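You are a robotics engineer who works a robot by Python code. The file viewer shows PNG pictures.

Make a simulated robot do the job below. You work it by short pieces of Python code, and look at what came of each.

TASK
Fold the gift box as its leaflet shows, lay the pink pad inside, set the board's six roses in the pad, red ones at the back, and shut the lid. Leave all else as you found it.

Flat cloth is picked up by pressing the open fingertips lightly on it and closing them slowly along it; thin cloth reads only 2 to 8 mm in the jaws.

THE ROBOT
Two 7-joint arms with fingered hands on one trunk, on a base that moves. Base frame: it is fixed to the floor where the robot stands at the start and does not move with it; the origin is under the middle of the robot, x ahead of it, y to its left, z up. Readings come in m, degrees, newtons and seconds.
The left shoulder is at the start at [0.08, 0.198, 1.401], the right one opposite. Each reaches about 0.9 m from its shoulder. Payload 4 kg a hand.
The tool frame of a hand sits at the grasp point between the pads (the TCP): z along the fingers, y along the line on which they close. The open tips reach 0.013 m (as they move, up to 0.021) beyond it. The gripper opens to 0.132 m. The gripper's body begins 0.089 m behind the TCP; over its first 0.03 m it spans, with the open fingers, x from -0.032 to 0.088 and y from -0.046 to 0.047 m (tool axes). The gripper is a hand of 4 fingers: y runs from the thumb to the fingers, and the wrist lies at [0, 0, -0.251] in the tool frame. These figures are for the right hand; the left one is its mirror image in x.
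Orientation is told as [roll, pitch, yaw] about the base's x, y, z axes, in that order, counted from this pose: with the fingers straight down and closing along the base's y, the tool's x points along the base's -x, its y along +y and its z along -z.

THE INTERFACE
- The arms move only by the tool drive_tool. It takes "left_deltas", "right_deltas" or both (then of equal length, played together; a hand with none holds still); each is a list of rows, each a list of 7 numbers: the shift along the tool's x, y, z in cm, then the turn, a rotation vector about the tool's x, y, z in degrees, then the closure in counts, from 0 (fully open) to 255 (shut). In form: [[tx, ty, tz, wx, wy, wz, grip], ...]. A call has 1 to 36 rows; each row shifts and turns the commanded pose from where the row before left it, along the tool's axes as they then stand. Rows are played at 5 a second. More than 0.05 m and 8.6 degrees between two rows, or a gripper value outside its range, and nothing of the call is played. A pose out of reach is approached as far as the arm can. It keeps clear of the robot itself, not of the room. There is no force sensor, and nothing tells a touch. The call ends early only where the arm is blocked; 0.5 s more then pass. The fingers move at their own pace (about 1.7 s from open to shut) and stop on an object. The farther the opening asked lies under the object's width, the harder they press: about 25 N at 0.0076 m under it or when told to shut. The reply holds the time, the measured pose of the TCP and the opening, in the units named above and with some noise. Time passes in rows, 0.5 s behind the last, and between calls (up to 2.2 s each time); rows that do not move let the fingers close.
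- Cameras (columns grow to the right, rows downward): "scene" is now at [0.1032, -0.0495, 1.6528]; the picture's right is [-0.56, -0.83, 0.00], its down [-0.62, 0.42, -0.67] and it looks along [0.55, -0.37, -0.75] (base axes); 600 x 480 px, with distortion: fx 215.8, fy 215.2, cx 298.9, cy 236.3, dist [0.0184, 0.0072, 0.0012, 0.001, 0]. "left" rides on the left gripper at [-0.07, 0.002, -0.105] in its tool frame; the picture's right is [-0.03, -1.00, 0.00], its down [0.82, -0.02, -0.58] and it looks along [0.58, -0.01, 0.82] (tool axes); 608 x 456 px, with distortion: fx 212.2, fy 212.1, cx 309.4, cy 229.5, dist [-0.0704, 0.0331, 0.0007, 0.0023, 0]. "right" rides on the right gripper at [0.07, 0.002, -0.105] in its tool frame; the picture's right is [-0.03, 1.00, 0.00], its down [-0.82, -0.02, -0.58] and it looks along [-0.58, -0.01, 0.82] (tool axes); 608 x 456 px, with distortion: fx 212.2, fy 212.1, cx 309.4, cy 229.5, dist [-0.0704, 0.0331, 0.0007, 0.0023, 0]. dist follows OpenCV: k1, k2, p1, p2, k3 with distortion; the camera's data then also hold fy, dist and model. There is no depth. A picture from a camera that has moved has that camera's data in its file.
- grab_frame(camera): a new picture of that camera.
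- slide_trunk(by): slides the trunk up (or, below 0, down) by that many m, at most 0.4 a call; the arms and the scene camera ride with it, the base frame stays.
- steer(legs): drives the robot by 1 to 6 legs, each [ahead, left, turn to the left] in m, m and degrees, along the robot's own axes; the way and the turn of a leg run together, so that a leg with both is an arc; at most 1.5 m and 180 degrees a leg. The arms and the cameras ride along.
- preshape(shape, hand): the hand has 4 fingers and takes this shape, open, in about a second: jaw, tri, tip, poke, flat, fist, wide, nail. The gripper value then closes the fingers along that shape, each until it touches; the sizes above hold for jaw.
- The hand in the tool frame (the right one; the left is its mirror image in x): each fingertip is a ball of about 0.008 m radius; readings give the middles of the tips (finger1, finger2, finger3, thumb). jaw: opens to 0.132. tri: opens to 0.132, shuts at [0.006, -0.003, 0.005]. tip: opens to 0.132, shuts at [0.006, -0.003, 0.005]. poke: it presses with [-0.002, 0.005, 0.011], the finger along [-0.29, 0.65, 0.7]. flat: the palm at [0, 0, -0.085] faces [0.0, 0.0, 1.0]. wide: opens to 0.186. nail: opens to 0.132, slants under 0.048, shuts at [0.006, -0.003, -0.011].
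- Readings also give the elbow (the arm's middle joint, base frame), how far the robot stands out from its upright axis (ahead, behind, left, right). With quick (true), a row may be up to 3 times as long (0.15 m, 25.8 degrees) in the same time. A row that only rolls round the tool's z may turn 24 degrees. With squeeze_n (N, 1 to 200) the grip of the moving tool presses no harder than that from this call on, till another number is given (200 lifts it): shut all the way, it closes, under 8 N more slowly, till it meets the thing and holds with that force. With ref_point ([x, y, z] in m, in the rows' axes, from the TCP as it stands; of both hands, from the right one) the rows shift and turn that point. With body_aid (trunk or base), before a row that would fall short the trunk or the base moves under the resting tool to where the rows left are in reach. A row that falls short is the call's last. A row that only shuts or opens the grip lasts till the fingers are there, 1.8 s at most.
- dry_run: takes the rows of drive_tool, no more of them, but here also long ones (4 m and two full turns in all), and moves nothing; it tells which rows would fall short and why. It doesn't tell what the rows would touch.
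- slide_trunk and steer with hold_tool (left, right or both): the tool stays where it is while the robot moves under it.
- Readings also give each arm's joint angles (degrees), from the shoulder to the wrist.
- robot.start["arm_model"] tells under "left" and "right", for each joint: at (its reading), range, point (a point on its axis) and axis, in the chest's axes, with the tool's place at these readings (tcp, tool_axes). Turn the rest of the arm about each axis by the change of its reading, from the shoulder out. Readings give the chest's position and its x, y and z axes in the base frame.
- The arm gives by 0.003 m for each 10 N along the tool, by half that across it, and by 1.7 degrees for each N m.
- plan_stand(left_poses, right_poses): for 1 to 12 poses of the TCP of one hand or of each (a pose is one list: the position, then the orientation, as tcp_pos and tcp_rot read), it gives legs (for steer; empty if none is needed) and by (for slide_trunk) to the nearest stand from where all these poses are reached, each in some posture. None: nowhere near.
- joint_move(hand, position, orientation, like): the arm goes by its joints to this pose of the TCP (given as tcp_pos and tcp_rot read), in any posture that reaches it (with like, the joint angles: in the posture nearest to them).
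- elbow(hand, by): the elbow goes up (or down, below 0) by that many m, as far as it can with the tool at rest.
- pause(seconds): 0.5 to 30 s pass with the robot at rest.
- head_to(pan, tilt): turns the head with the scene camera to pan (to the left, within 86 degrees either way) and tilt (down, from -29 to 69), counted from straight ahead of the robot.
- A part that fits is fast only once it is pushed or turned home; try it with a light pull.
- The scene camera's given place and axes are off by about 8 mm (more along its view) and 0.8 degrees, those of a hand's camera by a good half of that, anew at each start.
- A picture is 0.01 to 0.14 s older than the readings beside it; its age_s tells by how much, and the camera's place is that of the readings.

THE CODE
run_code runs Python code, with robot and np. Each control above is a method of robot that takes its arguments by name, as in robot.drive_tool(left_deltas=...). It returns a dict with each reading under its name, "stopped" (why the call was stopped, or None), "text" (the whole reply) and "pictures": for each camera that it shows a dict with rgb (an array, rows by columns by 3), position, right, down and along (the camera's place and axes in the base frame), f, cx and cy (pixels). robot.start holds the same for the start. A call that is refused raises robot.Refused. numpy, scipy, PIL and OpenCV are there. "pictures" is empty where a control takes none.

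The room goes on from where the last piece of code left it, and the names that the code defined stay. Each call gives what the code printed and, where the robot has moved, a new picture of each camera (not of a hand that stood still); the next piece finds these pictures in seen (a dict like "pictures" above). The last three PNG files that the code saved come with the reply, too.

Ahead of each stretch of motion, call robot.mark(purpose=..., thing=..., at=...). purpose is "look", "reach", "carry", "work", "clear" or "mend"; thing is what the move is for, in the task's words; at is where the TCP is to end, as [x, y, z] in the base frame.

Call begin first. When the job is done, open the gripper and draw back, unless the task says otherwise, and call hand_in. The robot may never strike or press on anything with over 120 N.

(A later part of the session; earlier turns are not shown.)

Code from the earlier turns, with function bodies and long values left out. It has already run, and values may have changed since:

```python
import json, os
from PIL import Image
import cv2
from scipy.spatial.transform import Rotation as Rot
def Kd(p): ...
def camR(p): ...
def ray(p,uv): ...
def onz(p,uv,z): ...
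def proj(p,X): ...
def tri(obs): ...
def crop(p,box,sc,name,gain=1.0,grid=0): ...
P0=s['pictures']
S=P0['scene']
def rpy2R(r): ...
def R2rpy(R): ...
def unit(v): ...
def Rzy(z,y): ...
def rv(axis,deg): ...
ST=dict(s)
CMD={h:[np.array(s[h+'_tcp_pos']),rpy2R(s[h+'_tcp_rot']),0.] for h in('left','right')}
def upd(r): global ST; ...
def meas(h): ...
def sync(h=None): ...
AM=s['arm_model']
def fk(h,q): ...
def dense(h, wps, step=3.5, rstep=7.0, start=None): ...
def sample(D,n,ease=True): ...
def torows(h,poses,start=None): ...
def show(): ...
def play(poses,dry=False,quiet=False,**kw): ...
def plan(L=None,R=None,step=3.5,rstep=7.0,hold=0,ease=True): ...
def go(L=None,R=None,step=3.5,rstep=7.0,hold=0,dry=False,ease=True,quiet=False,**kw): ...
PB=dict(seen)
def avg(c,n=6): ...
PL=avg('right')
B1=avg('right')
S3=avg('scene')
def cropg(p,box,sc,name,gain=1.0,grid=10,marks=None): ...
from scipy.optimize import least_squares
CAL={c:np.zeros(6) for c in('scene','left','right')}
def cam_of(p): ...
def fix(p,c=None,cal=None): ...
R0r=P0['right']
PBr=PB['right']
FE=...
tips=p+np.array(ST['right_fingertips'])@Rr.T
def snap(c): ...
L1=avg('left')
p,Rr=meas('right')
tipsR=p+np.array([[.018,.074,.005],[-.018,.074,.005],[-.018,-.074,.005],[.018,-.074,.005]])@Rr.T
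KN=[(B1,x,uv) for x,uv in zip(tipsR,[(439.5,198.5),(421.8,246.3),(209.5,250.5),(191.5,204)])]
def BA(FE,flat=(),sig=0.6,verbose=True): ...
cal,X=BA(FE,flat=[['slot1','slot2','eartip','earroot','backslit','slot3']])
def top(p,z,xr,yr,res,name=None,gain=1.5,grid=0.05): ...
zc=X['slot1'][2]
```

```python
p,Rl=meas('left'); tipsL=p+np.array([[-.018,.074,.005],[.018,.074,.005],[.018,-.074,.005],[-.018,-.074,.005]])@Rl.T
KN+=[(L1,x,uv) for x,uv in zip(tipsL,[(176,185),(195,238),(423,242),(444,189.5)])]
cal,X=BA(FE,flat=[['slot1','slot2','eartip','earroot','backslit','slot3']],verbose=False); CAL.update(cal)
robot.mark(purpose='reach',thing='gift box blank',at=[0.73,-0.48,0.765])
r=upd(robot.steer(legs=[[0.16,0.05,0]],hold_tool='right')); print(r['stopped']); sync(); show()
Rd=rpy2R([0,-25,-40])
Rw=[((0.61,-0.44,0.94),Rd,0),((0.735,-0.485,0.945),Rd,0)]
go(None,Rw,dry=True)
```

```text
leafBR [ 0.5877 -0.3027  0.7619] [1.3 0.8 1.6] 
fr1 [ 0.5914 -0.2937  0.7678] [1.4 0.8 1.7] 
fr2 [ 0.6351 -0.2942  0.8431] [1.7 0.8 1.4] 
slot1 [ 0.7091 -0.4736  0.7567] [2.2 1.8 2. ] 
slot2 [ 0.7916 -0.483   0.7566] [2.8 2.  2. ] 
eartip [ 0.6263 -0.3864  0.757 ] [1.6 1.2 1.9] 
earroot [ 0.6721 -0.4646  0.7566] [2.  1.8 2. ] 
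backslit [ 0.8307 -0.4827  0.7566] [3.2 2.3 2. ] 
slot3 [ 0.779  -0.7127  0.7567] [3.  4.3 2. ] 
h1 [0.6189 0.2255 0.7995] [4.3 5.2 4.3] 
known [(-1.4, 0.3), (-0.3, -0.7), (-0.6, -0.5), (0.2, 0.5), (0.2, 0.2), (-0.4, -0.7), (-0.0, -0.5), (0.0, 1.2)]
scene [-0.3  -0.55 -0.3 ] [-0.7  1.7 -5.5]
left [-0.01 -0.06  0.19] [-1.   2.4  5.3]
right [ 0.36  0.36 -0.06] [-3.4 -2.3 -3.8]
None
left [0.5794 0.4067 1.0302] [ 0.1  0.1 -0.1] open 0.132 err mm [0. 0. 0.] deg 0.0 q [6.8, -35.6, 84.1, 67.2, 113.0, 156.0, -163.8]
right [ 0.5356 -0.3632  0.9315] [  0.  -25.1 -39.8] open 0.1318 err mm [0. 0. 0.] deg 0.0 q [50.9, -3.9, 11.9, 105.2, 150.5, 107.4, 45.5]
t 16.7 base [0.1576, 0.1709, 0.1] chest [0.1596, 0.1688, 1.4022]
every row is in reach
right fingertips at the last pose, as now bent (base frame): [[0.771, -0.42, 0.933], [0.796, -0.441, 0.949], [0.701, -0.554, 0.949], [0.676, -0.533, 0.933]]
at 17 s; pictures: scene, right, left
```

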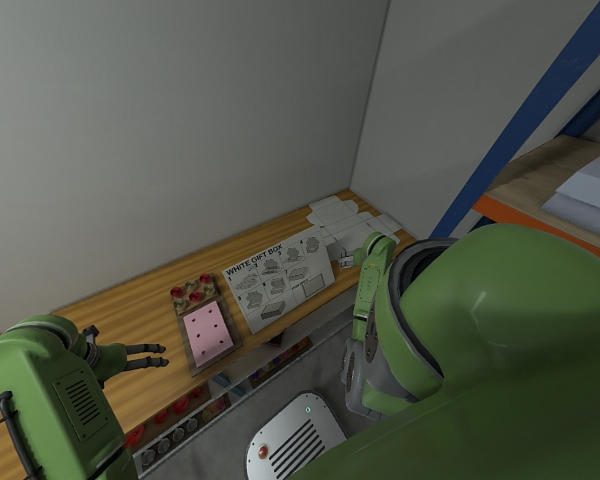

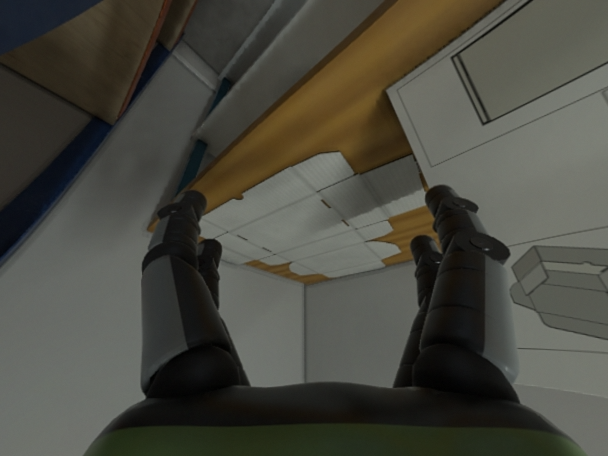

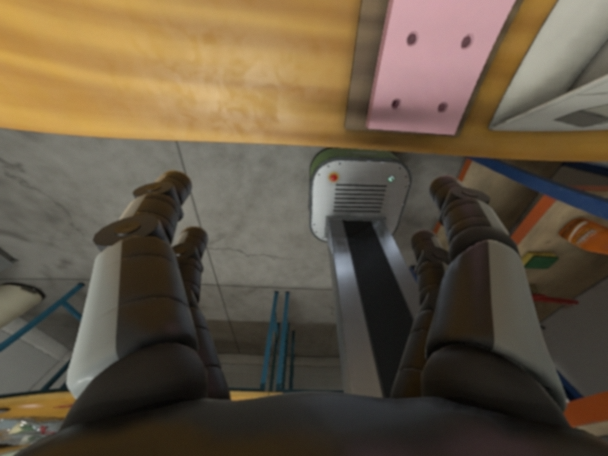

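```python
PC={c:dict(seen[c],cam=c) for c in seen}
go(None,Rw)
B2=avg('right')
r=upd(robot.slide_trunk(by=-0.14)); print(r['stopped']); sync(); show()
B3=avg('right')
cropg(B3,(0,0,608,456),2,'a.png',1.5,20,marks=proj(fix(B3),[X[k] for k in X]))
top(B2,0.7566,(0.55,1.16),(-0.92,-0.26),0.0006,'b.png'); top(B3,0.7566,(0.55,1.16),(-0.92,-0.26),0.0006,'c.png');
```

```text
left [0.5796 0.4063 1.0304] [ 0.1  0.1 -0.1] open 0.132 err mm [ 0.2 -0.4  0.2] deg 0.0 q [6.9, -36.0, 84.3, 67.5, 113.0, 156.0, -163.9]
right [ 0.7351 -0.4833  0.944 ] [  0.1 -25.  -39.8] open 0.1318 err mm [ 0.1  1.7 -1. ] deg 0.3 q [42.9, 44.8, -1.2, 50.9, 157.9, 82.2, 63.1]
t 18.8 base [0.1576, 0.171, 0.1] chest [0.1597, 0.1685, 1.4026]
None
left [0.5778 0.4059 0.8887] [ 0.1  0.1 -0.1] open 0.132 err mm [0. 0. 0.] deg 0.0 q [6.8, -36.0, 84.6, 67.3, 112.7, 156.3, -164.1]
right [ 0.7351 -0.485   0.8045] [  0.1 -25.2 -39.7] open 0.1318 err mm [0. 0. 0.] deg 0.0 q [43.0, 44.8, -1.4, 51.4, 157.9, 82.4, 62.9]
t 21.0 base [0.1576, 0.171, 0.1] chest [0.1586, 0.1689, 1.2611]
at 21 s; pictures: scene, right, left, a.png, b.png, c.png
```

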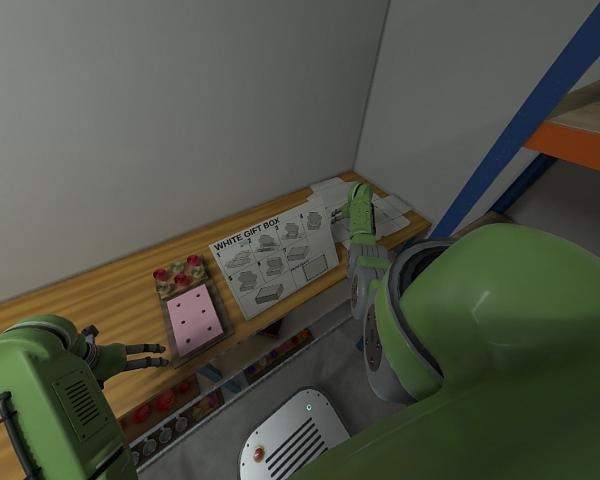

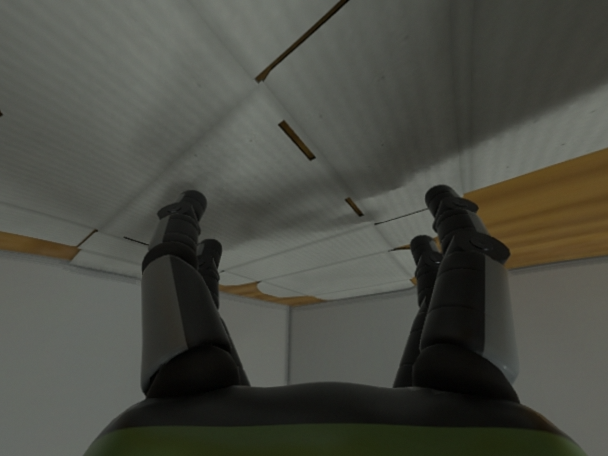

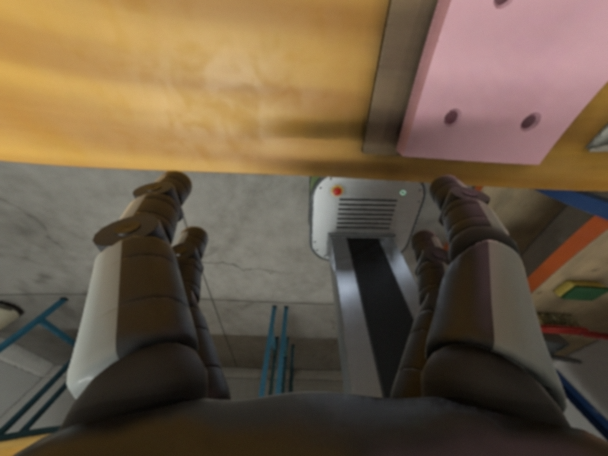

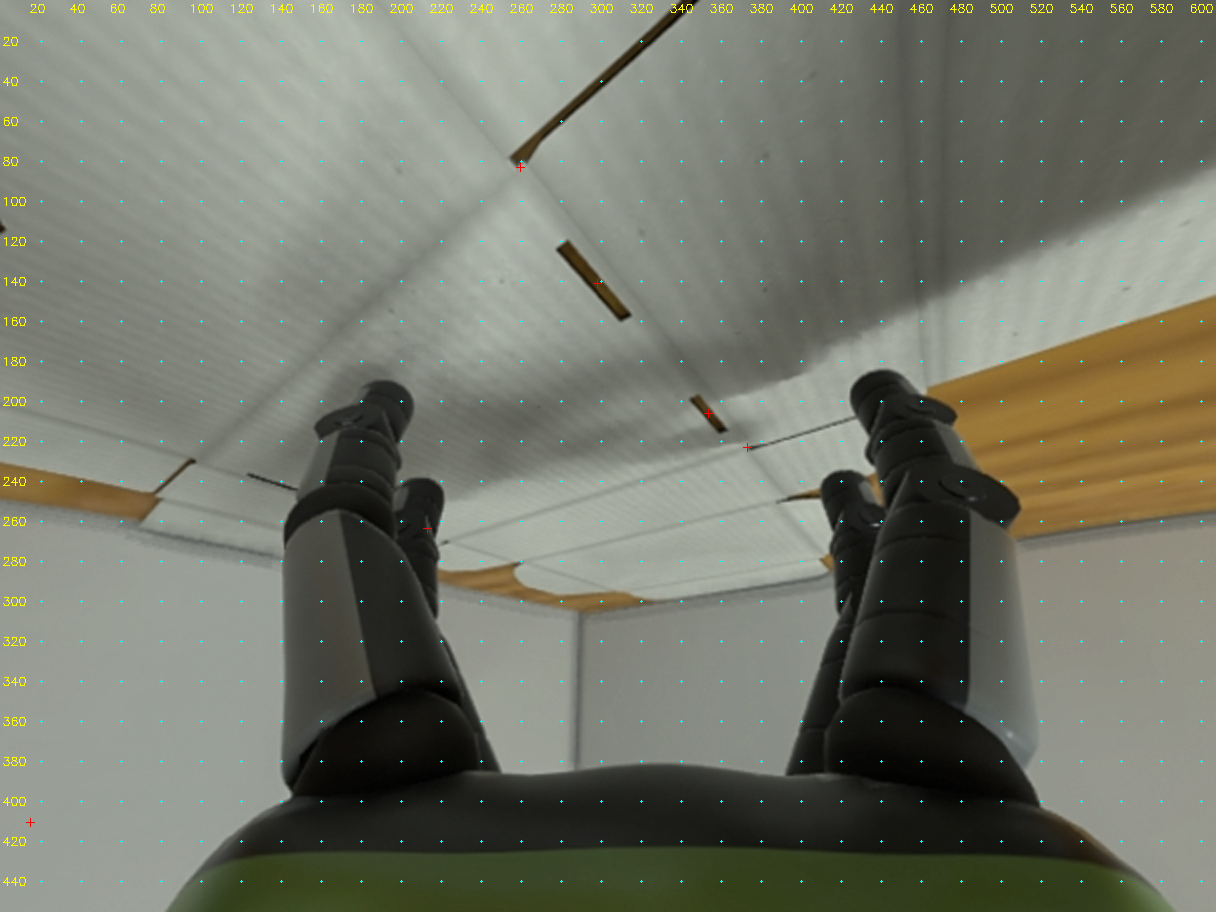

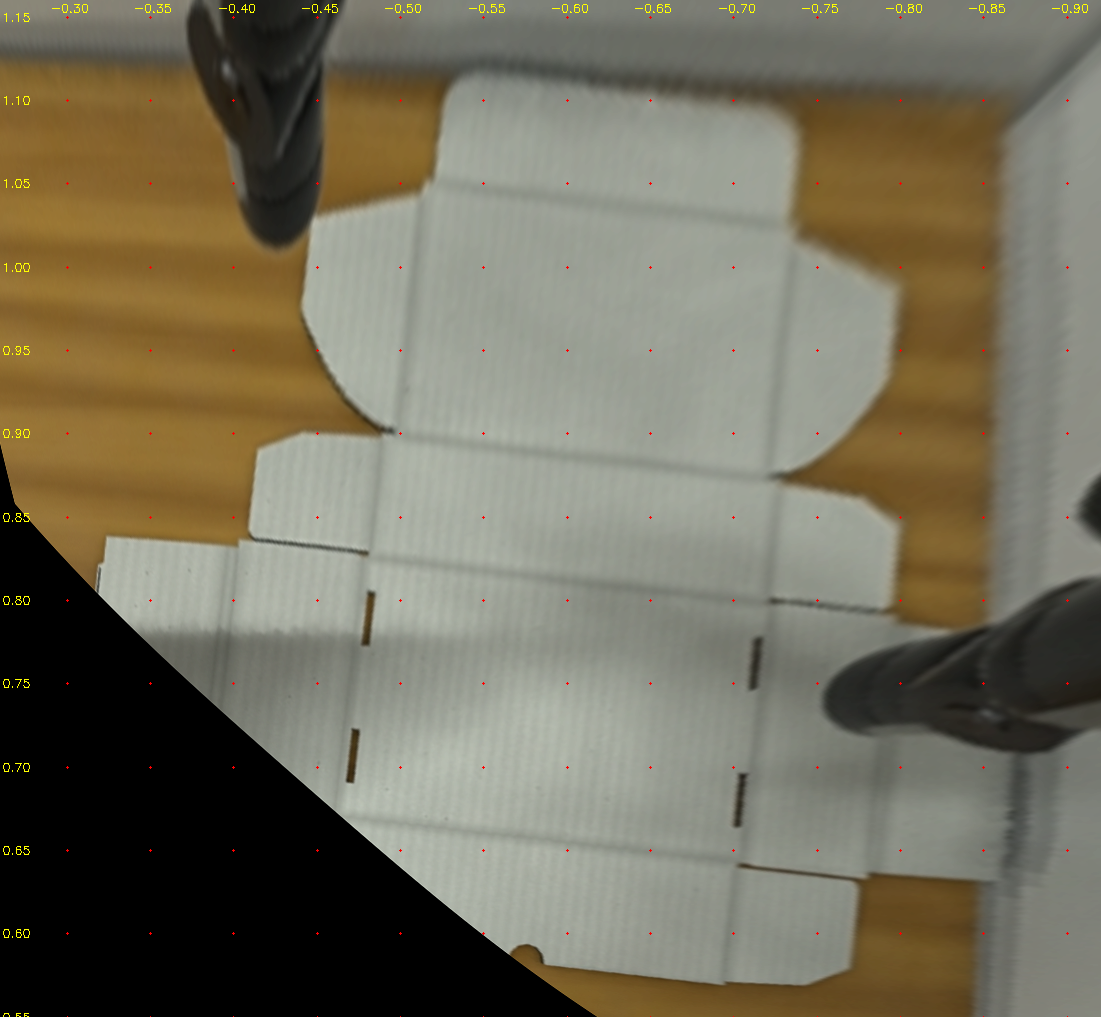

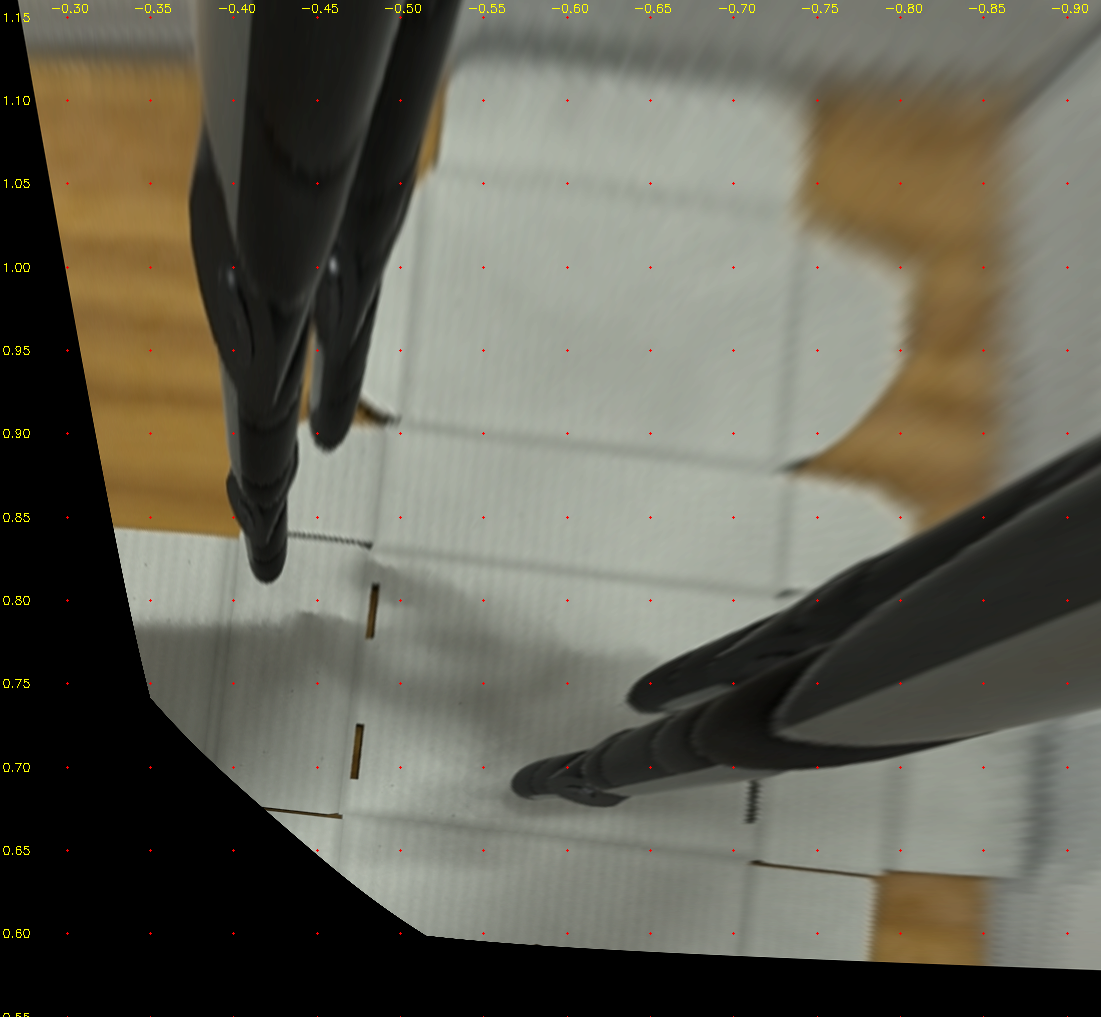

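```python
def rect(p,z,c,half,res=0.0003):
    xs=np.arange(c[0]-half[0],c[0]+half[0],res); ys=np.arange(c[1]-half[1],c[1]+half[1],res); Y,Xg=np.meshgrid(ys,xs)
    uv=proj(fix(p),np.c_[Xg.ravel(),Y.ravel(),np.full(Xg.size,z)]).astype('f4')
    return cv2.remap(p['rgb'],uv[:,0].reshape(Xg.shape),uv[:,1].reshape(Xg.shape),cv2.INTER_LINEAR).astype(float),Xg,Y
def slot(p,c,z=0.7566,half=(0.026,0.014)):
    a,Xg,Y=rect(p,z,c,half); b=a[...,2]; m=np.median(b); w=np.clip((m*0.8-b)/m,0,0.4)
    W=np.array([(w*Xg).sum()/w.sum(),(w*Y).sum()/w.sum(),z]); return W,tuple(proj(fix(p),W)[0])
for k,c in(('slot1',(0.708,-0.473)),('slot2',(0.791,-0.482)),('slot3',(0.763,-0.713)),('slot4',(0.68,-0.706))):
    new=[]
    for nm,p in(('B1',B1),('B2',B2),('B3',B3)):
        if nm=='B3' and k in('slot3','slot4'): continue
        W,uv=slot(p,c); print(k,nm,W,np.round(uv,1)); new.append((p,uv))
    FE[k]=new+[o for o in FE.get(k,[]) if o[0] is not B1 and k!='slot3']
pk=lambda p,x,y,z=0.7566:(p,tuple(proj(fix(p),[x,y,z])[0]))
FE['earroot'].append((B3,(257.5,80.5))); FE['backslit']+= [(B3,(373.5,223.8)),pk(B2,0.829,-0.481)]
FE['earrootR']=[(B3,(96,229.3)),pk(B2,0.641,-0.7025)]
FLAT=[['slot1','slot2','eartip','earroot','backslit','slot3','slot4','earrootR']]
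cal,X=BA(FE,flat=FLAT); CAL.update(cal)
```

```text
slot1 B1 [ 0.7103 -0.4738  0.7566] [324.7 202.6]
slot1 B2 [ 0.7069 -0.4715  0.7566] [299.9  48.2]
slot1 B3 [ 0.7095 -0.474   0.7566] [298. 142.]
slot2 B1 [ 0.7866 -0.482   0.7566] [343.4 220.5]
slot2 B2 [ 0.7871 -0.4801  0.7566] [339. 113.]
slot2 B3 [ 0.7934 -0.4833  0.7566] [354.3 207.2]
slot3 B1 [ 0.7655 -0.7147  0.7566] [265.3 248.7]
slot3 B2 [ 0.7625 -0.7133  0.7566] [221.5 187.8]
slot4 B1 [ 0.6844 -0.7049  0.7566] [241.5 237.1]
slot4 B2 [ 0.6803 -0.7039  0.7566] [175.9 158.4]
leafBR [ 0.5868 -0.3024  0.7638] [1.2 0.9 1.6] [(0.2, 0.3), (-0.2, 0.0), (0.8, -0.1), (-0.2, -0.5), (-0.0, 0.2), (-0.3, -0.2)]
fr1 [ 0.5906 -0.2935  0.7695] [1.4 1.  1.7] [(0.3, 0.7), (-0.1, -0.3), (0.7, -0.3)]
fr2 [ 0.6338 -0.2936  0.8447] [1.6 0.9 1.4] [(0.1, 0.4), (-0.1, -0.2), (0.3, -0.3)]
slot1 [ 0.7062 -0.4706  0.7617] [0.9 0.9 1.2] [(0.1, 0.2), (0.1, 0.8), (-0.3, -0.9), (0.1, 0.1), (0.5, 0.1), (0.1, -0.4)]
slot2 [ 0.7859 -0.4792  0.7618] [1.7 1.2 1.3] [(1.0, 1.1), (0.4, 1.2), (-0.2, -0.8), (-0.6, -0.4), (0.4, -0.2), (0.1, -0.2), (0.3, 0.7)]
eartip [ 0.624  -0.3845  0.7613] [1.  1.1 1.2] [(0.3, 0.4), (-0.3, -0.1), (0.4, 0.1), (-0.0, 0.0), (-0.2, 0.3)]
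earroot [ 0.6695 -0.462   0.7611] [0.6 0.8 1.2] [(0.7, 0.7), (-0.3, -0.1), (0.5, 0.4), (0.5, -0.6), (-0.0, -0.1)]
backslit [ 0.8256 -0.48    0.7612] [1.4 1.  1.1] [(0.3, 0.3), (-0.7, -0.2), (-0.0, -0.1), (-0.1, 0.1), (0.3, 0.2), (-0.3, -0.1)]
slot3 [ 0.7609 -0.7089  0.7615] [1.3 2.1 1.3] [(-0.1, -0.1), (0.1, 0.0)]
h1 [0.6186 0.225  0.7997] [3.8 4.5 3.5] [(-0.2, 0.3), (0.5, -0.0), (-0.3, -0.2)]
slot4 [ 0.68   -0.6992  0.7616] [0.9 1.9 1.3] [(-0.4, -0.2), (0.2, -0.0)]
earrootR [ 0.6422 -0.6987  0.7617] [0.7 2.8 1.2] [(-0.4, -0.7), (0.8, 0.8)]
known [(-2.8, 0.7), (-1.6, -0.7), (-0.7, -1.0), (0.3, 0.2), (0.2, 0.2), (-0.4, -0.7), (-0.0, -0.5), (0.0, 1.2)]
scene [-0.38 -0.47 -0.11] [-1.2  1.3 -5.1]
left [-0.01 -0.06  0.19] [-1.   2.4  5.3]
right [ 0.19  0.31 -0.2 ] [-2.8 -2.6 -4.6]
at 21 s; pictures: none, as the robot has not moved
```

```python
def tipsW(h):
    p,R_=meas(h); return p+np.array(ST[h+'_fingertips'])@R_.T
go(None,[((0.735,-0.487,0.785),Rd,0),((0.735,-0.487,0.777),Rd,0,0.4)],step=1.2)
print(tipsW('right')); print(ST['right_fingertips'])
```

```text
left [0.5782 0.4086 0.89  ] [ 0.   0.1 -0.1] open 0.132 err mm [0.4 2.7 1.3] deg 0.1 q [6.8, -35.8, 84.3, 67.3, 112.8, 156.2, -164.0]
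right [ 0.7356 -0.4875  0.7823] [ -0.1 -24.8 -40.3] open 0.1318 err mm [ 0.6 -0.5  5.3] deg 0.4 q [43.0, 48.2, -4.4, 45.0, 160.1, 75.4, 65.8]
t 22.4 base [0.1575, 0.171, 0.1] chest [0.158, 0.1698, 1.2608]
[[ 0.773  -0.4219  0.7699]
 [ 0.7977 -0.4426  0.785 ]
 [ 0.7016 -0.5557  0.7851]
 [ 0.6765 -0.5344  0.7702]]
[[0.0178, 0.0742, 0.0053], [-0.0178, 0.0744, 0.0051], [-0.0177, -0.074, 0.0052], [0.0185, -0.074, 0.0049]]
at 22 s; pictures: scene, right
```

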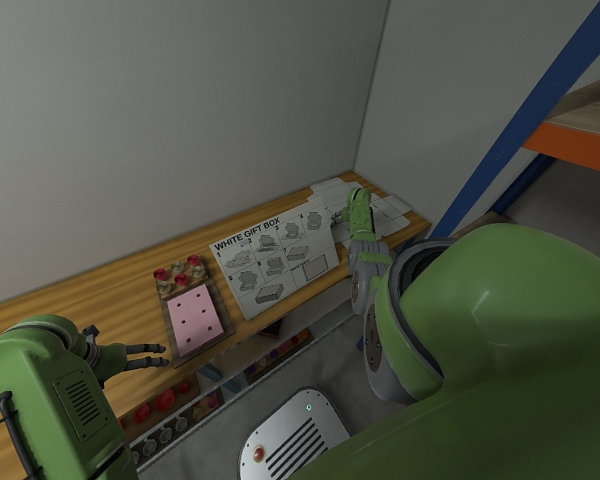

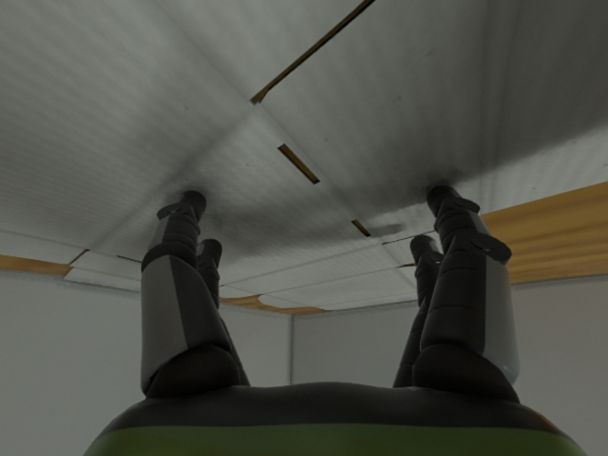

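```python
ZC=0.762
def az_range(p,zr,xr=(0.2,0.55),yr=(-0.6,-0.3)):
    a=p['rgb'].astype(int); m=(a[...,2]>a[...,0]+22)&(a[...,2]>a[...,1]+12)
    vs,us=np.nonzero(m); q=fix(p); r=ray(q,np.c_[us,vs]); o=q['position']
    d=np.hypot(0.365-o[0],-0.42-o[1]); t=d/np.hypot(r[:,0],r[:,1]); W=o+r*t[:,None]
    k=(W[:,2]>zr[0])&(W[:,2]<zr[1])&(np.hypot(W[:,0]-.365,W[:,1]+.42)<.06)
    az=np.degrees(np.arctan2(r[k,1],r[k,0])); return o[:2],(np.percentile(az,[0.5,99.5]) if k.sum()>20 else None),k.sum()
for nm,p,zr in(('S',S,(1.0,1.6)),('S3',S3,(1.0,1.6)),('PCs',PC['scene'],(1.3,1.6)),('PBr',PBr,(.95,1.1)),('PBl',PB['left'],(.3,.7)),('P0l',P0['left'],(.75,.9)),('L1',L1,(.3,.8)),('PCl',PC['left'],(.3,.7))):
    o,az,n=az_range(p,zr); print(nm,o,az,n)
    if az is not None:
        for A in az: print('   x at y=-0.40,-0.44:',[round(o[0]+(y-o[1])/np.tan(np.radians(A)),4) for y in(-.40,-.44)])
top(B1,0.760,(0.35,0.7),(-0.92,-0.2),0.0006,'a.png')
q=fix(B1); p,Rr=np.array([0.5391,-0.363,0.9316]),rpy2R([0,-25.1,-39.8])
for uv in[(462,203),(485,243),(458,350),(515,365),(484,255),(430,350)]:
    o=(q['position']-p)@Rr; r_=ray(q,uv)[0]@Rr; print(uv,o+r_*(0.027-o[0])/r_[0])
```

```text
S [ 0.1002 -0.0461] [-55.5415 -51.7519] 3400
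   x at y=-0.40,-0.44: [np.float64(0.3431), np.float64(0.3705)]
   x at y=-0.40,-0.44: [np.float64(0.3792), np.float64(0.4107)]
S3 [0.1005 0.073 ] [-62.7575 -59.4028] 3339
   x at y=-0.40,-0.44: [np.float64(0.344), np.float64(0.3646)]
   x at y=-0.40,-0.44: [np.float64(0.3802), np.float64(0.4038)]
PCs [0.2559 0.123 ] [-84.7206 -76.4755] 5796
   x at y=-0.40,-0.44: [np.float64(0.3042), np.float64(0.3079)]
   x at y=-0.40,-0.44: [np.float64(0.3817), np.float64(0.3913)]
PBr [ 0.1846 -0.2584] [-41.846  -36.1759] 3951
   x at y=-0.40,-0.44: [np.float64(0.3427), np.float64(0.3874)]
   x at y=-0.40,-0.44: [np.float64(0.3783), np.float64(0.433)]
PBl [0.5195 0.0582] [-110.0093 -106.0737] 1763
   x at y=-0.40,-0.44: [np.float64(0.3527), np.float64(0.3381)]
   x at y=-0.40,-0.44: [np.float64(0.3875), np.float64(0.376)]
P0l [ 0.5194 -0.0621] [-116.4094 -111.1507] 3283
   x at y=-0.40,-0.44: [np.float64(0.3516), np.float64(0.3317)]
   x at y=-0.40,-0.44: [np.float64(0.3887), np.float64(0.3732)]
L1 [0.4869 0.3571] [-99.923  -95.8868] 1210
   x at y=-0.40,-0.44: [np.float64(0.3545), np.float64(0.3475)]
   x at y=-0.40,-0.44: [np.float64(0.4088), np.float64(0.4047)]
PCl [0.6422 0.4087] [-109.7782 -107.4572] 1354
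   x at y=-0.40,-0.44: [np.float64(0.3514), np.float64(0.337)]
   x at y=-0.40,-0.44: [np.float64(0.3879), np.float64(0.3753)]
(462, 203) [ 0.027   0.0735 -0.0161]
(485, 243) [ 0.027   0.0634 -0.0474]
(458, 350) [ 0.027   0.0312 -0.085 ]
(515, 365) [ 0.027   0.0413 -0.0881]
(484, 255) [ 0.027   0.0585 -0.0539]
(430, 350) [ 0.027   0.025  -0.0849]
at 22 s; pictures: a.png
```

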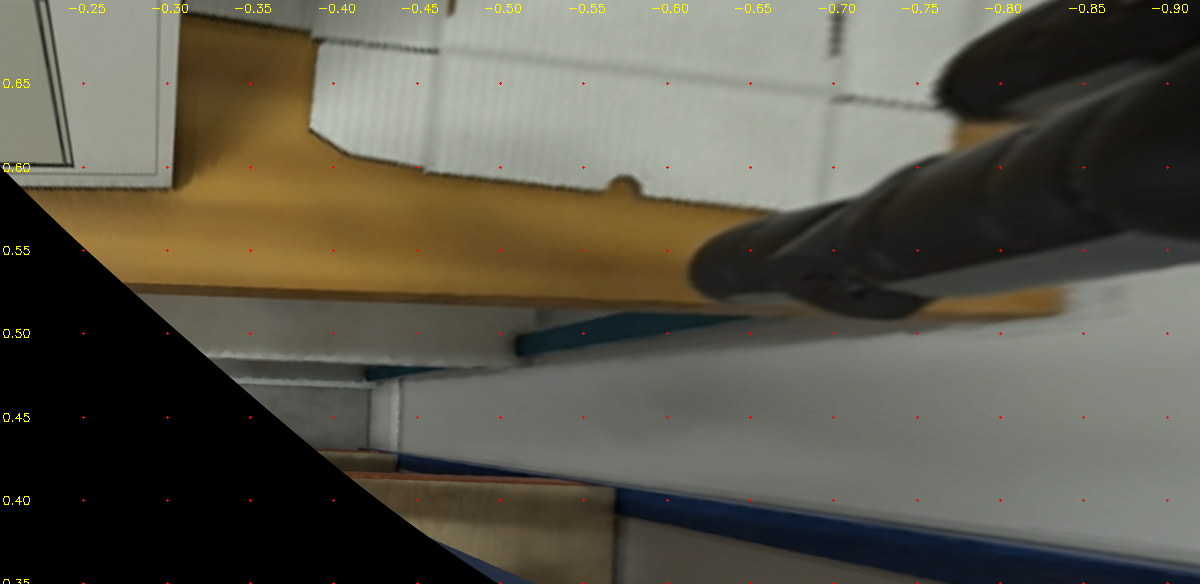

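```python
robot.mark(purpose='work',thing='gift box blank',at=[0.62,-0.483,0.78])
c0=np.array([0.7335,-0.5895,0]); p0=np.array([0.735,-0.487,0.7797]); dv=np.array([-0.9994,0.035,0])
W=[]
for dd,an in((0.0,0),(0.012,1.5),(0.04,4.3),(0.107,4.3)):
    Q=rv([0,0,1],an); W.append((c0+Q@(p0-c0)+dv*dd,Q@Rd,0))
go(None,W,step=1.3)
print(tipsW('right'))
B4=avg('right'); S4=avg('scene')
top(B4,ZC,(0.44,1.1),(-0.92,-0.26),0.0006,'a.png'); top(S4,ZC,(0.44,1.1),(-0.92,-0.26),0.0006,'b.png');
```

```text
left [0.577  0.4065 0.889 ] [ 0.1  0.1 -0.1] open 0.132 err mm [-0.8  0.6  0.3] deg 0.0 q [6.8, -35.8, 84.3, 67.3, 112.7, 156.3, -164.0]
right [ 0.621  -0.4829  0.7817] [  0.3 -24.9 -36.3] open 0.1318 err mm [0.6 0.5 2. ] deg 0.6 q [52.7, 24.8, 5.5, 71.8, 159.3, 93.4, 45.7]
t 25.0 base [0.1575, 0.171, 0.1] chest [0.1579, 0.1682, 1.2622]
[[ 0.6521 -0.4146  0.7701]
 [ 0.6797 -0.4337  0.7849]
 [ 0.592  -0.5534  0.7841]
 [ 0.5651 -0.5336  0.7677]]
at 25 s; pictures: scene, right, a.png, b.png
```

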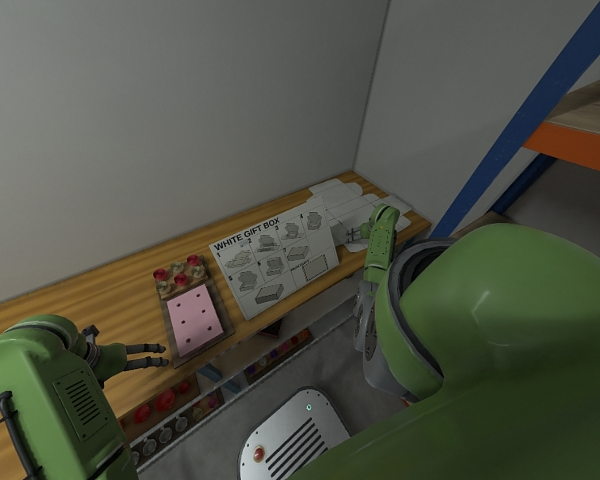

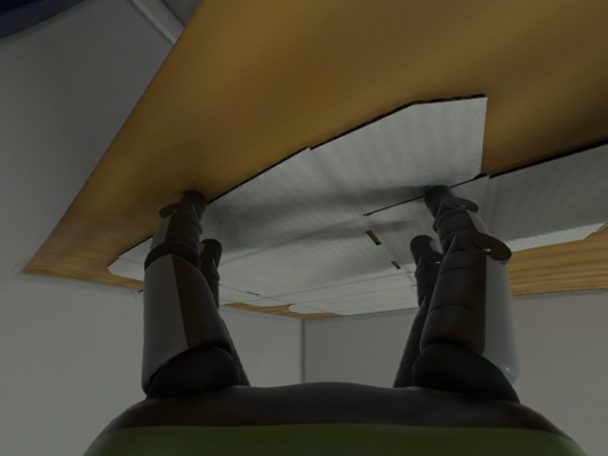

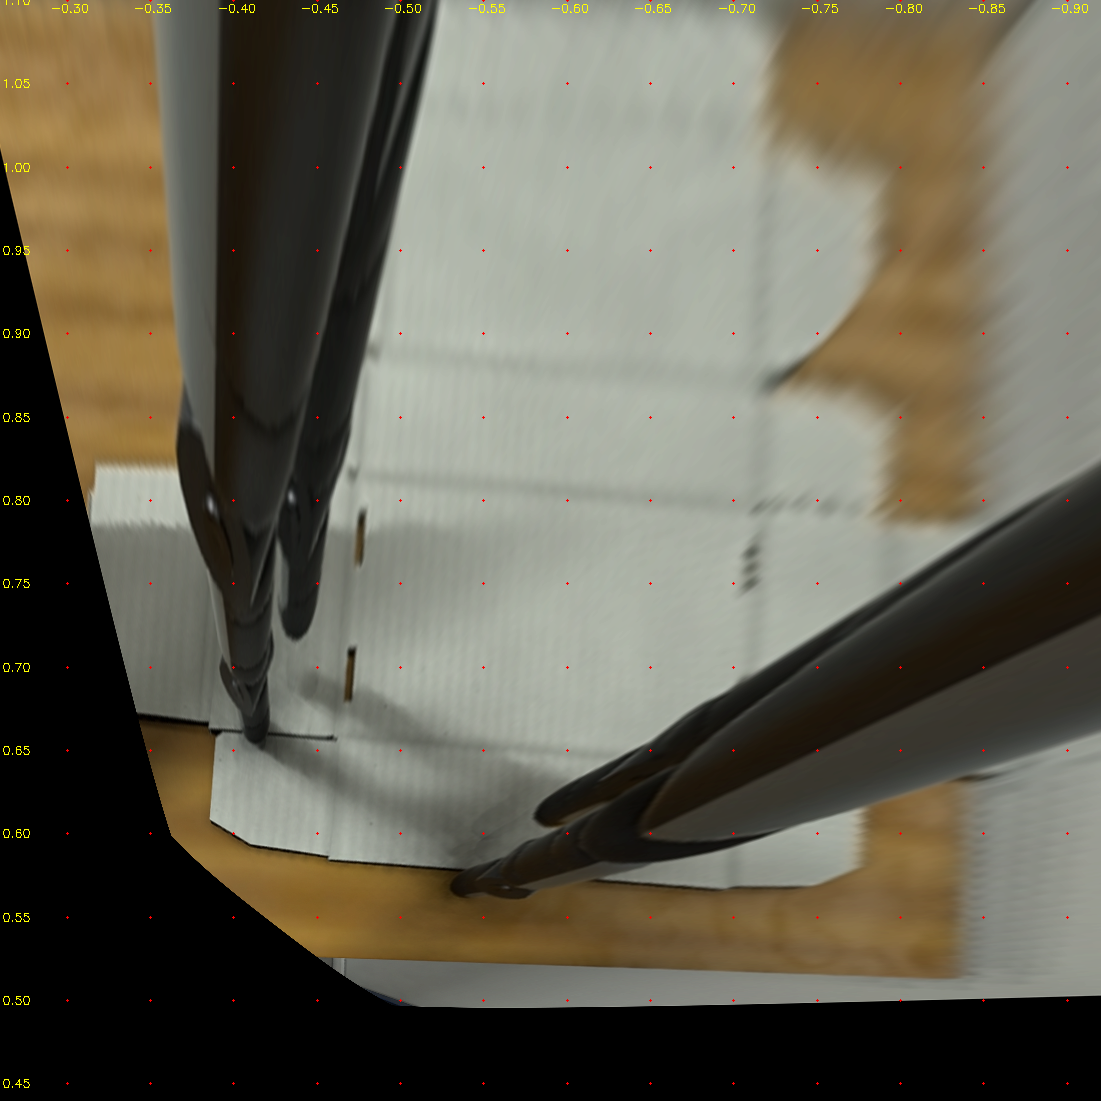

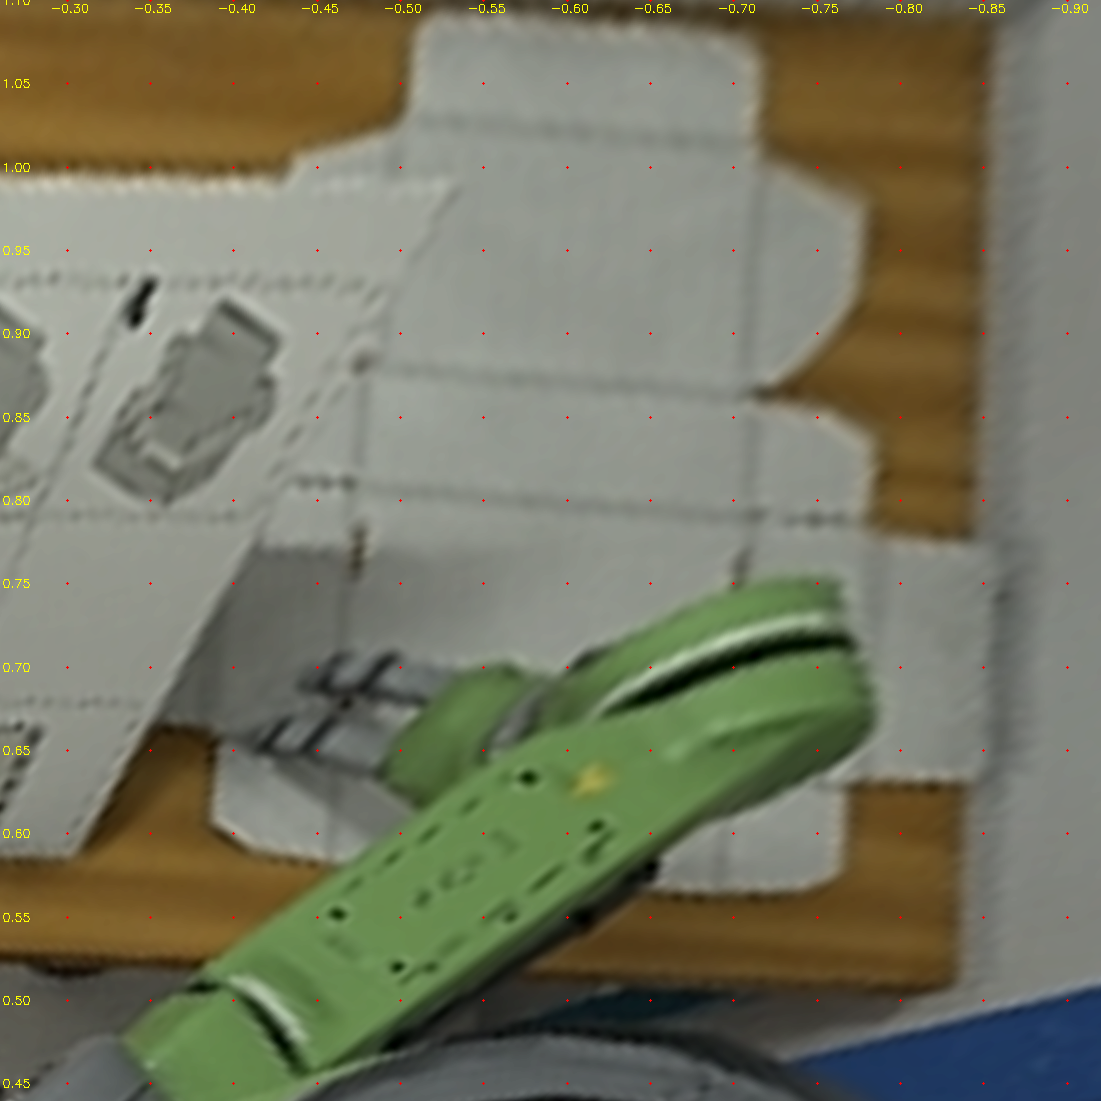

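```python
s2,_=slot(B4,(0.778,-0.476),ZC); s1,_=slot(B4,(0.696,-0.470),ZC); print(s1,s2)
def tcp_for(tip_w,R_,tip_t): return np.array(tip_w)-R_@np.array(tip_t)
Rd2=rpy2R([0,-38,-40]); f1=np.array([0.018,0.074,0.005])
pt=tcp_for([s2[0]-0.008,s2[1]+0.0005,ZC+0.008],Rd2,f1); print(pt)
robot.mark(purpose='mend',thing='gift box blank',at=list(map(float,pt)))
pc=CMD['right'][0]
W=[(pc+[0.01,-0.004,0.02],None,0),(pt+[-0.01,0.005,0.02],Rd2,0),(pt+[0,0,0.004],Rd2,0,1.5),(pt+[0,0,-0.009],Rd2,0,0.6)]
r=go(None,W,dry=True)
if 'every row' in r['text']:
    go(None,W); print(tipsW('right'))
```

```text
[ 0.6934 -0.4687  0.762 ] [ 0.7762 -0.4758  0.762 ]
[ 0.7292 -0.5391  0.785 ]
right hand would fall short: row 4, 5, 6, 8 (row 4: joint 5 at its end (1 is at the shoulder); short by 0.036 m and 5.0 degrees; another posture of the arm reaches the last pose; with body_aid the robot looks for a place from which the rows are in reach)
right fingertips at the last pose, as now bent (base frame): [[0.767, -0.475, 0.761], [0.789, -0.493, 0.783], [0.693, -0.606, 0.783], [0.672, -0.587, 0.759]]
at 25 s; pictures: scene
```

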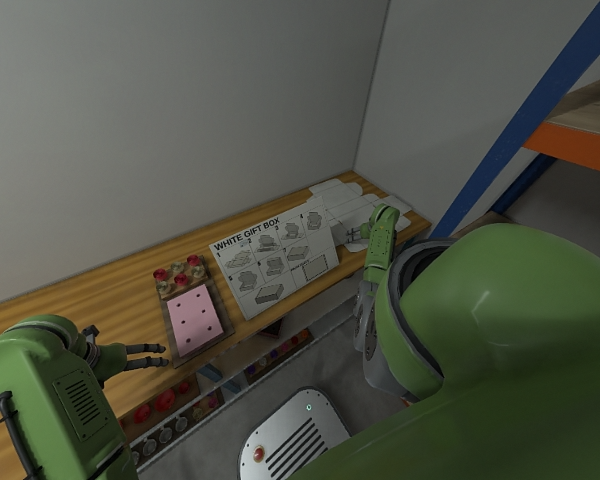

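```python
def chestT():
    return np.array(ST['chest position']), np.array(ST['chest axes']).T
def ik(h,p,R_,q0=None,chest=None,w=0.002):
    cp,cR=chest or chestT(); pc=cR.T@(np.array(p)-cp); Rc=cR.T@R_; q0=np.array(ST[h+'_joint angles'] if q0 is None else q0,float)
    rg=np.array(AM[h]['range'],float); lo,hi=rg[:,0]+1,rg[:,1]-1
    def f(q):
        a,B,_=fk(h,q); return np.r_[(a-pc)*100,Rot.from_matrix(B.T@Rc).as_rotvec()*20,(q-q0)*w*.1]
    o=least_squares(f,np.clip(q0,lo+.01,hi-.01),bounds=(lo,hi),x_scale=30,max_nfev=60)
    a,B,pts=fk(h,o.x); return o.x,np.linalg.norm(a-pc)*1000,np.degrees(Rot.from_matrix(B.T@Rc).magnitude()),cp+pts@cR.T
for tilt in(28,33,38):
  for yaw in(-35,-45,-55,-62):
    Q=rpy2R([0,-tilt,yaw]); pt=tcp_for([s2[0]-0.008,s2[1],ZC+0.008],Q,f1)
    q,e,ea,_=ik('right',pt,Q); q2,e2,ea2,_=ik('right',pt+[-.1,0,0],Q); print(tilt,yaw,q.round(0),round(e,1),round(ea,1),'| end',q2.round(0),round(e2,1))
```

```text
28 -35 [ 45.  60. -12.  34. 163.  62.  64.] 11.7 5.3 | end [ 54.  44. -12.  64. 163.  83.  47.] 3.6
28 -45 [ 46.  59. -12.  34. 163.  62.  72.] 1.4 0.7 | end [ 54.  33.   2.  62. 161.  82.  57.] 0.0
28 -55 [ 44.  51.  -6.  40. 156.  68.  84.] 0.0 0.0 | end [ 52.  30.   3.  66. 154.  84.  69.] 0.0
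28 -62 [ 43.  49.  -5.  43. 150.  72.  92.] 0.0 0.0 | end [ 51.  28.   3.  69. 150.  86.  77.] 0.0
33 -35 [ 45.  55. -12.  42. 163.  61.  65.] 8.8 6.1 | end [ 54.  40. -12.  70. 163.  80.  49.] 5.8
33 -45 [ 46.  52. -12.  47. 163.  62.  72.] 0.9 0.7 | end [ 54.  36. -12.  75. 163.  78.  58.] 0.5
33 -55 [ 44.  44.  -4.  48. 155.  66.  85.] 0.0 0.0 | end [ 52.  25.   3.  71. 156.  79.  71.] 0.0
33 -62 [ 42.  43.  -3.  51. 149.  69.  94.] 0.0 0.0 | end [ 50.  24.   3.  73. 150.  80.  80.] 0.0
38 -35 [ 45.  50. -12.  50. 163.  59.  67.] 8.0 7.2 | end [ 53.  36. -12.  75. 163.  76.  52.] 7.8
38 -45 [ 46.  46. -12.  55. 163.  60.  74.] 1.3 1.3 | end [ 54.  32. -12.  79. 163.  73.  61.] 2.4
38 -55 [ 44.  39.  -3.  54. 155.  62.  87.] 0.0 0.0 | end [ 52.  22.   3.  75. 158.  72.  73.] 0.0
38 -62 [ 42.  38.  -3.  56. 147.  65.  97.] 0.0 0.0 | end [ 50.  20.   3.  77. 151.  74.  83.] 0.0
at 25 s; pictures: none, as the robot has not moved
```

```python
Rd2=rpy2R([0,-34,-54])
pt=tcp_for([s2[0]-0.008,s2[1]+0.0005,ZC+0.008],Rd2,f1); print(pt)
W=[(pc+[0.01,-0.004,0.02],rpy2R([0,-25,-42]),0),(pt+[-0.01,0.005,0.02],Rd2,0),(pt+[0,0,0.004],Rd2,0,1.5),(pt+[0,0,-0.008],Rd2,0,0.6)]
W+=[(pt+[0,0,-0.008]+dv*0.03,Rd2,0,0.8)]
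r=go(None,W,dry=True)
if 'every row' in r['text']:
    go(None,W); print(tipsW('right'))
    B5=avg('right'); top(B5,ZC,(0.44,1.1),(-0.92,-0.26),0.0006,'a.png')
```

```text
[ 0.7155 -0.5286  0.7842]
every row is in reach
right fingertips at the last pose, as now bent (base frame): [[0.737, -0.474, 0.762], [0.755, -0.498, 0.782], [0.635, -0.584, 0.782], [0.617, -0.559, 0.761]]
left [0.5767 0.4081 0.8892] [ 0.   0.1 -0.1] open 0.132 err mm [-1.1  2.2  0.5] deg 0.1 q [6.8, -35.7, 84.2, 67.3, 112.8, 156.2, -164.0]
right [ 0.6881 -0.5274  0.7843] [ -0.6 -34.5 -53.9] open 0.1314 err mm [2.6 0.1 8.1] deg 0.7 q [46.0, 35.8, -0.6, 58.4, 155.1, 69.8, 80.1]
t 27.9 base [0.1576, 0.171, 0.1] chest [0.1589, 0.1704, 1.2616]
[[ 0.7435 -0.4716  0.7705]
 [ 0.7588 -0.4981  0.7895]
 [ 0.6383 -0.5848  0.7907]
 [ 0.6195 -0.5623  0.7708]]
at 28 s; pictures: scene, right, a.png
```

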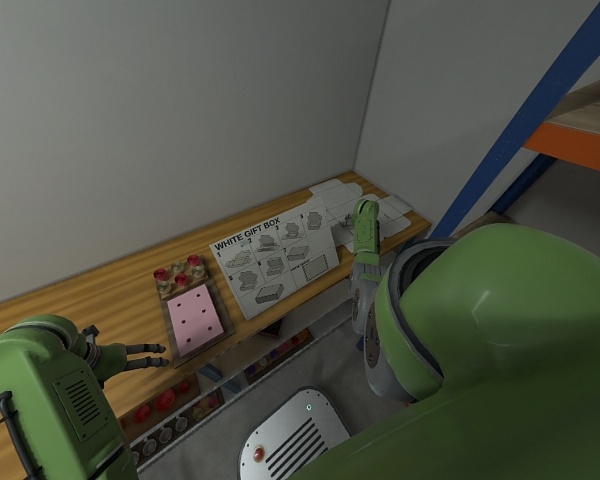

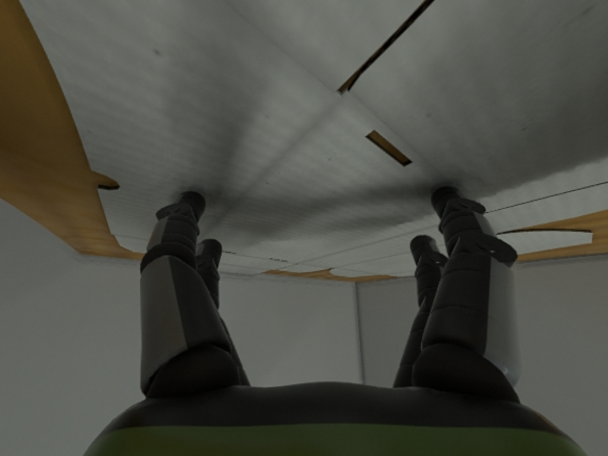

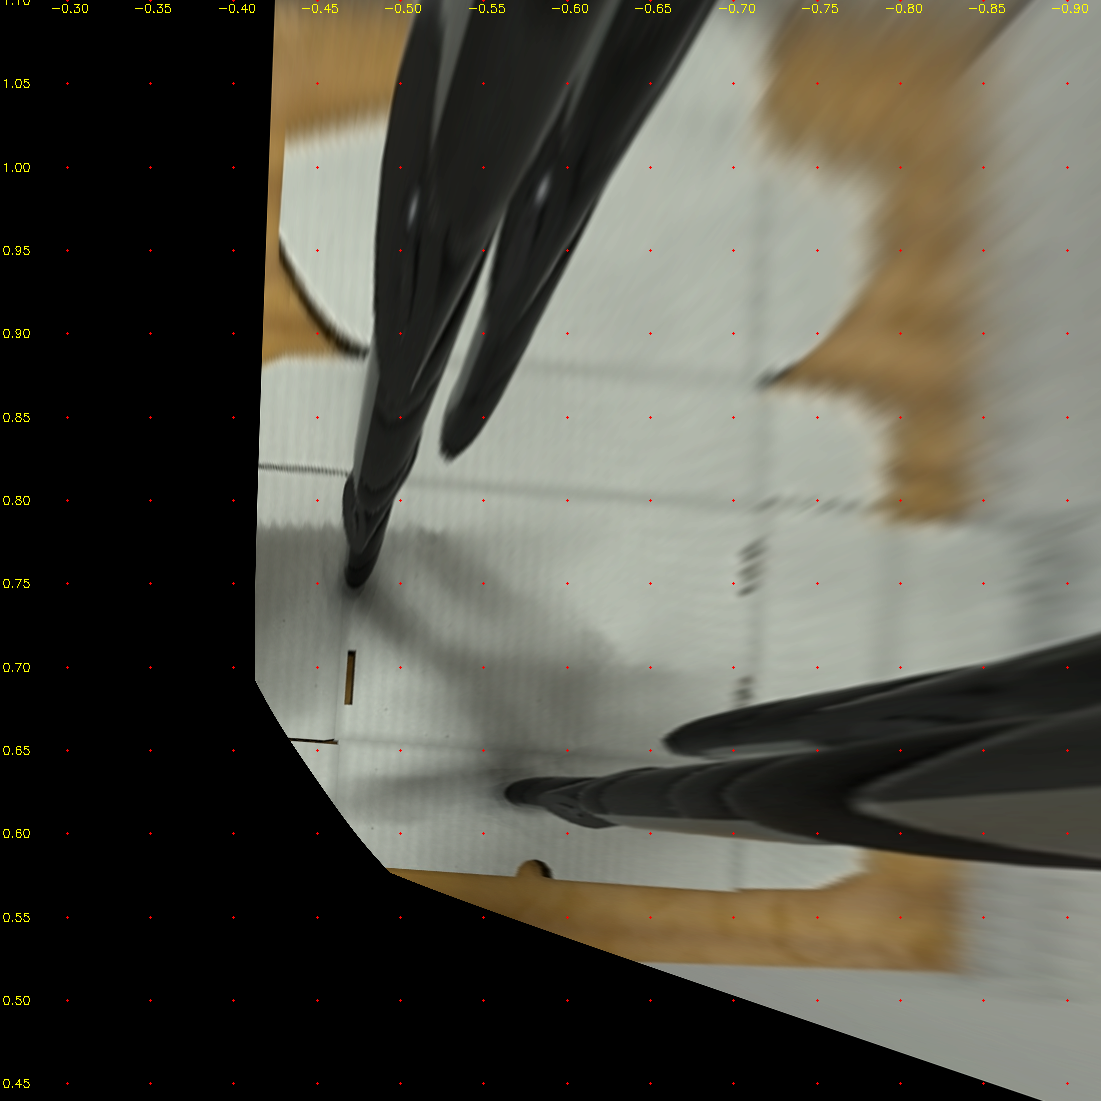

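```python
Rn=rpy2R([0,-8,-75])
pt=np.array([0.60,-0.50,0.815])
robot.mark(purpose='reach',thing='gift box blank, front edge',at=[0.585,-0.50,0.775])
pc=CMD['right'][0]
W=[(pc+[0,0,0.025],None,0),(pt,Rn,0)]
print(ik('right',pt,Rn))
r=go(None,W,dry=True)
if 'every row' in r['text']:
    go(None,W)
    r=upd(robot.preshape(shape='nail',hand='right')); print(r['text'])
```

```text
(array([ 51.0949,  40.6622,   7.0573,  51.8283, 139.8897, 112.7375,  76.5746]), np.float64(6.883152700061881e-05), np.float64(1.0896899814088654e-05), array([[ 0.2368, -0.0258,  1.3621],
       [ 0.2368, -0.0259,  1.262 ],
       [ 0.3053, -0.1113,  1.1347],
       [ 0.3985, -0.2271,  1.0485],
       [ 0.4626, -0.3068,  1.0293],
       [ 0.591 , -0.4661,  1.0638],
       [ 0.5935, -0.4755,  0.9945]]))
every row is in reach
right fingertips at the last pose, as now bent (base frame): [[0.67, -0.462, 0.809], [0.676, -0.498, 0.813], [0.532, -0.535, 0.813], [0.522, -0.501, 0.808]]
left [0.5775 0.4067 0.8896] [ 0.1  0.1 -0.1] open 0.132 err mm [-0.3  0.8  0.9] deg 0.0 q [6.9, -35.8, 84.3, 67.3, 112.8, 156.2, -164.0]
right [ 0.6002 -0.4986  0.8162] [ -0.   -7.8 -75.5] open 0.1313 err mm [0.2 1.4 1.2] deg 0.5 q [50.9, 40.1, 6.4, 54.6, 138.7, 115.0, 76.0]
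t 29.8 base [0.1576, 0.171, 0.1] chest [0.1588, 0.1675, 1.2614]
time: 30.7
left_tcp_pos: [0.5773, 0.4067, 0.8896]
left_tcp_rot: [0.1, 0.1, -0.1]
left_opening: 0.132
left_shape: jaw
left_fingertips: [[-0.0181, 0.074, 0.005], [0.018, 0.0743, 0.0048], [0.0179, -0.0744, 0.005], [-0.0177, -0.0739, 0.0047]]
left_joint angles: [6.9, -35.8, 84.3, 67.4, 112.8, 156.2, -164.0]
left_elbow: [0.2876, 0.3747, 1.0408]
right_tcp_pos: [0.5989, -0.497, 0.8155]
right_tcp_rot: [-0.1, -7.8, -75.3]
right_opening: 0.1313
right_shape: nail
right_fingertips: [[0.0186, 0.0726, 0.0057], [-0.0178, 0.0744, 0.0051], [-0.0177, -0.074, 0.0052], [0.0172, -0.074, 0.0055]]
right_joint angles: [50.9, 39.9, 6.4, 54.7, 138.6, 115.0, 75.8]
right_elbow: [0.394, -0.2242, 1.0447]
trunk travel left (down, up): [-0.672, 0.168]
robot x, y, heading: [0.1576, 0.171, 0.1]
stands out: [0.531, 0.275, 0.321, 0.715]
chest position: [0.1587, 0.1676, 1.2614]
chest axes: [[1.0, -0.0013, -0.0018], [0.0014, 1.0, 0.0013], [0.0018, -0.0013, 1.0]]
head pan, tilt: [-34.9, 48.0]
at 31 s; pictures: scene, right
```

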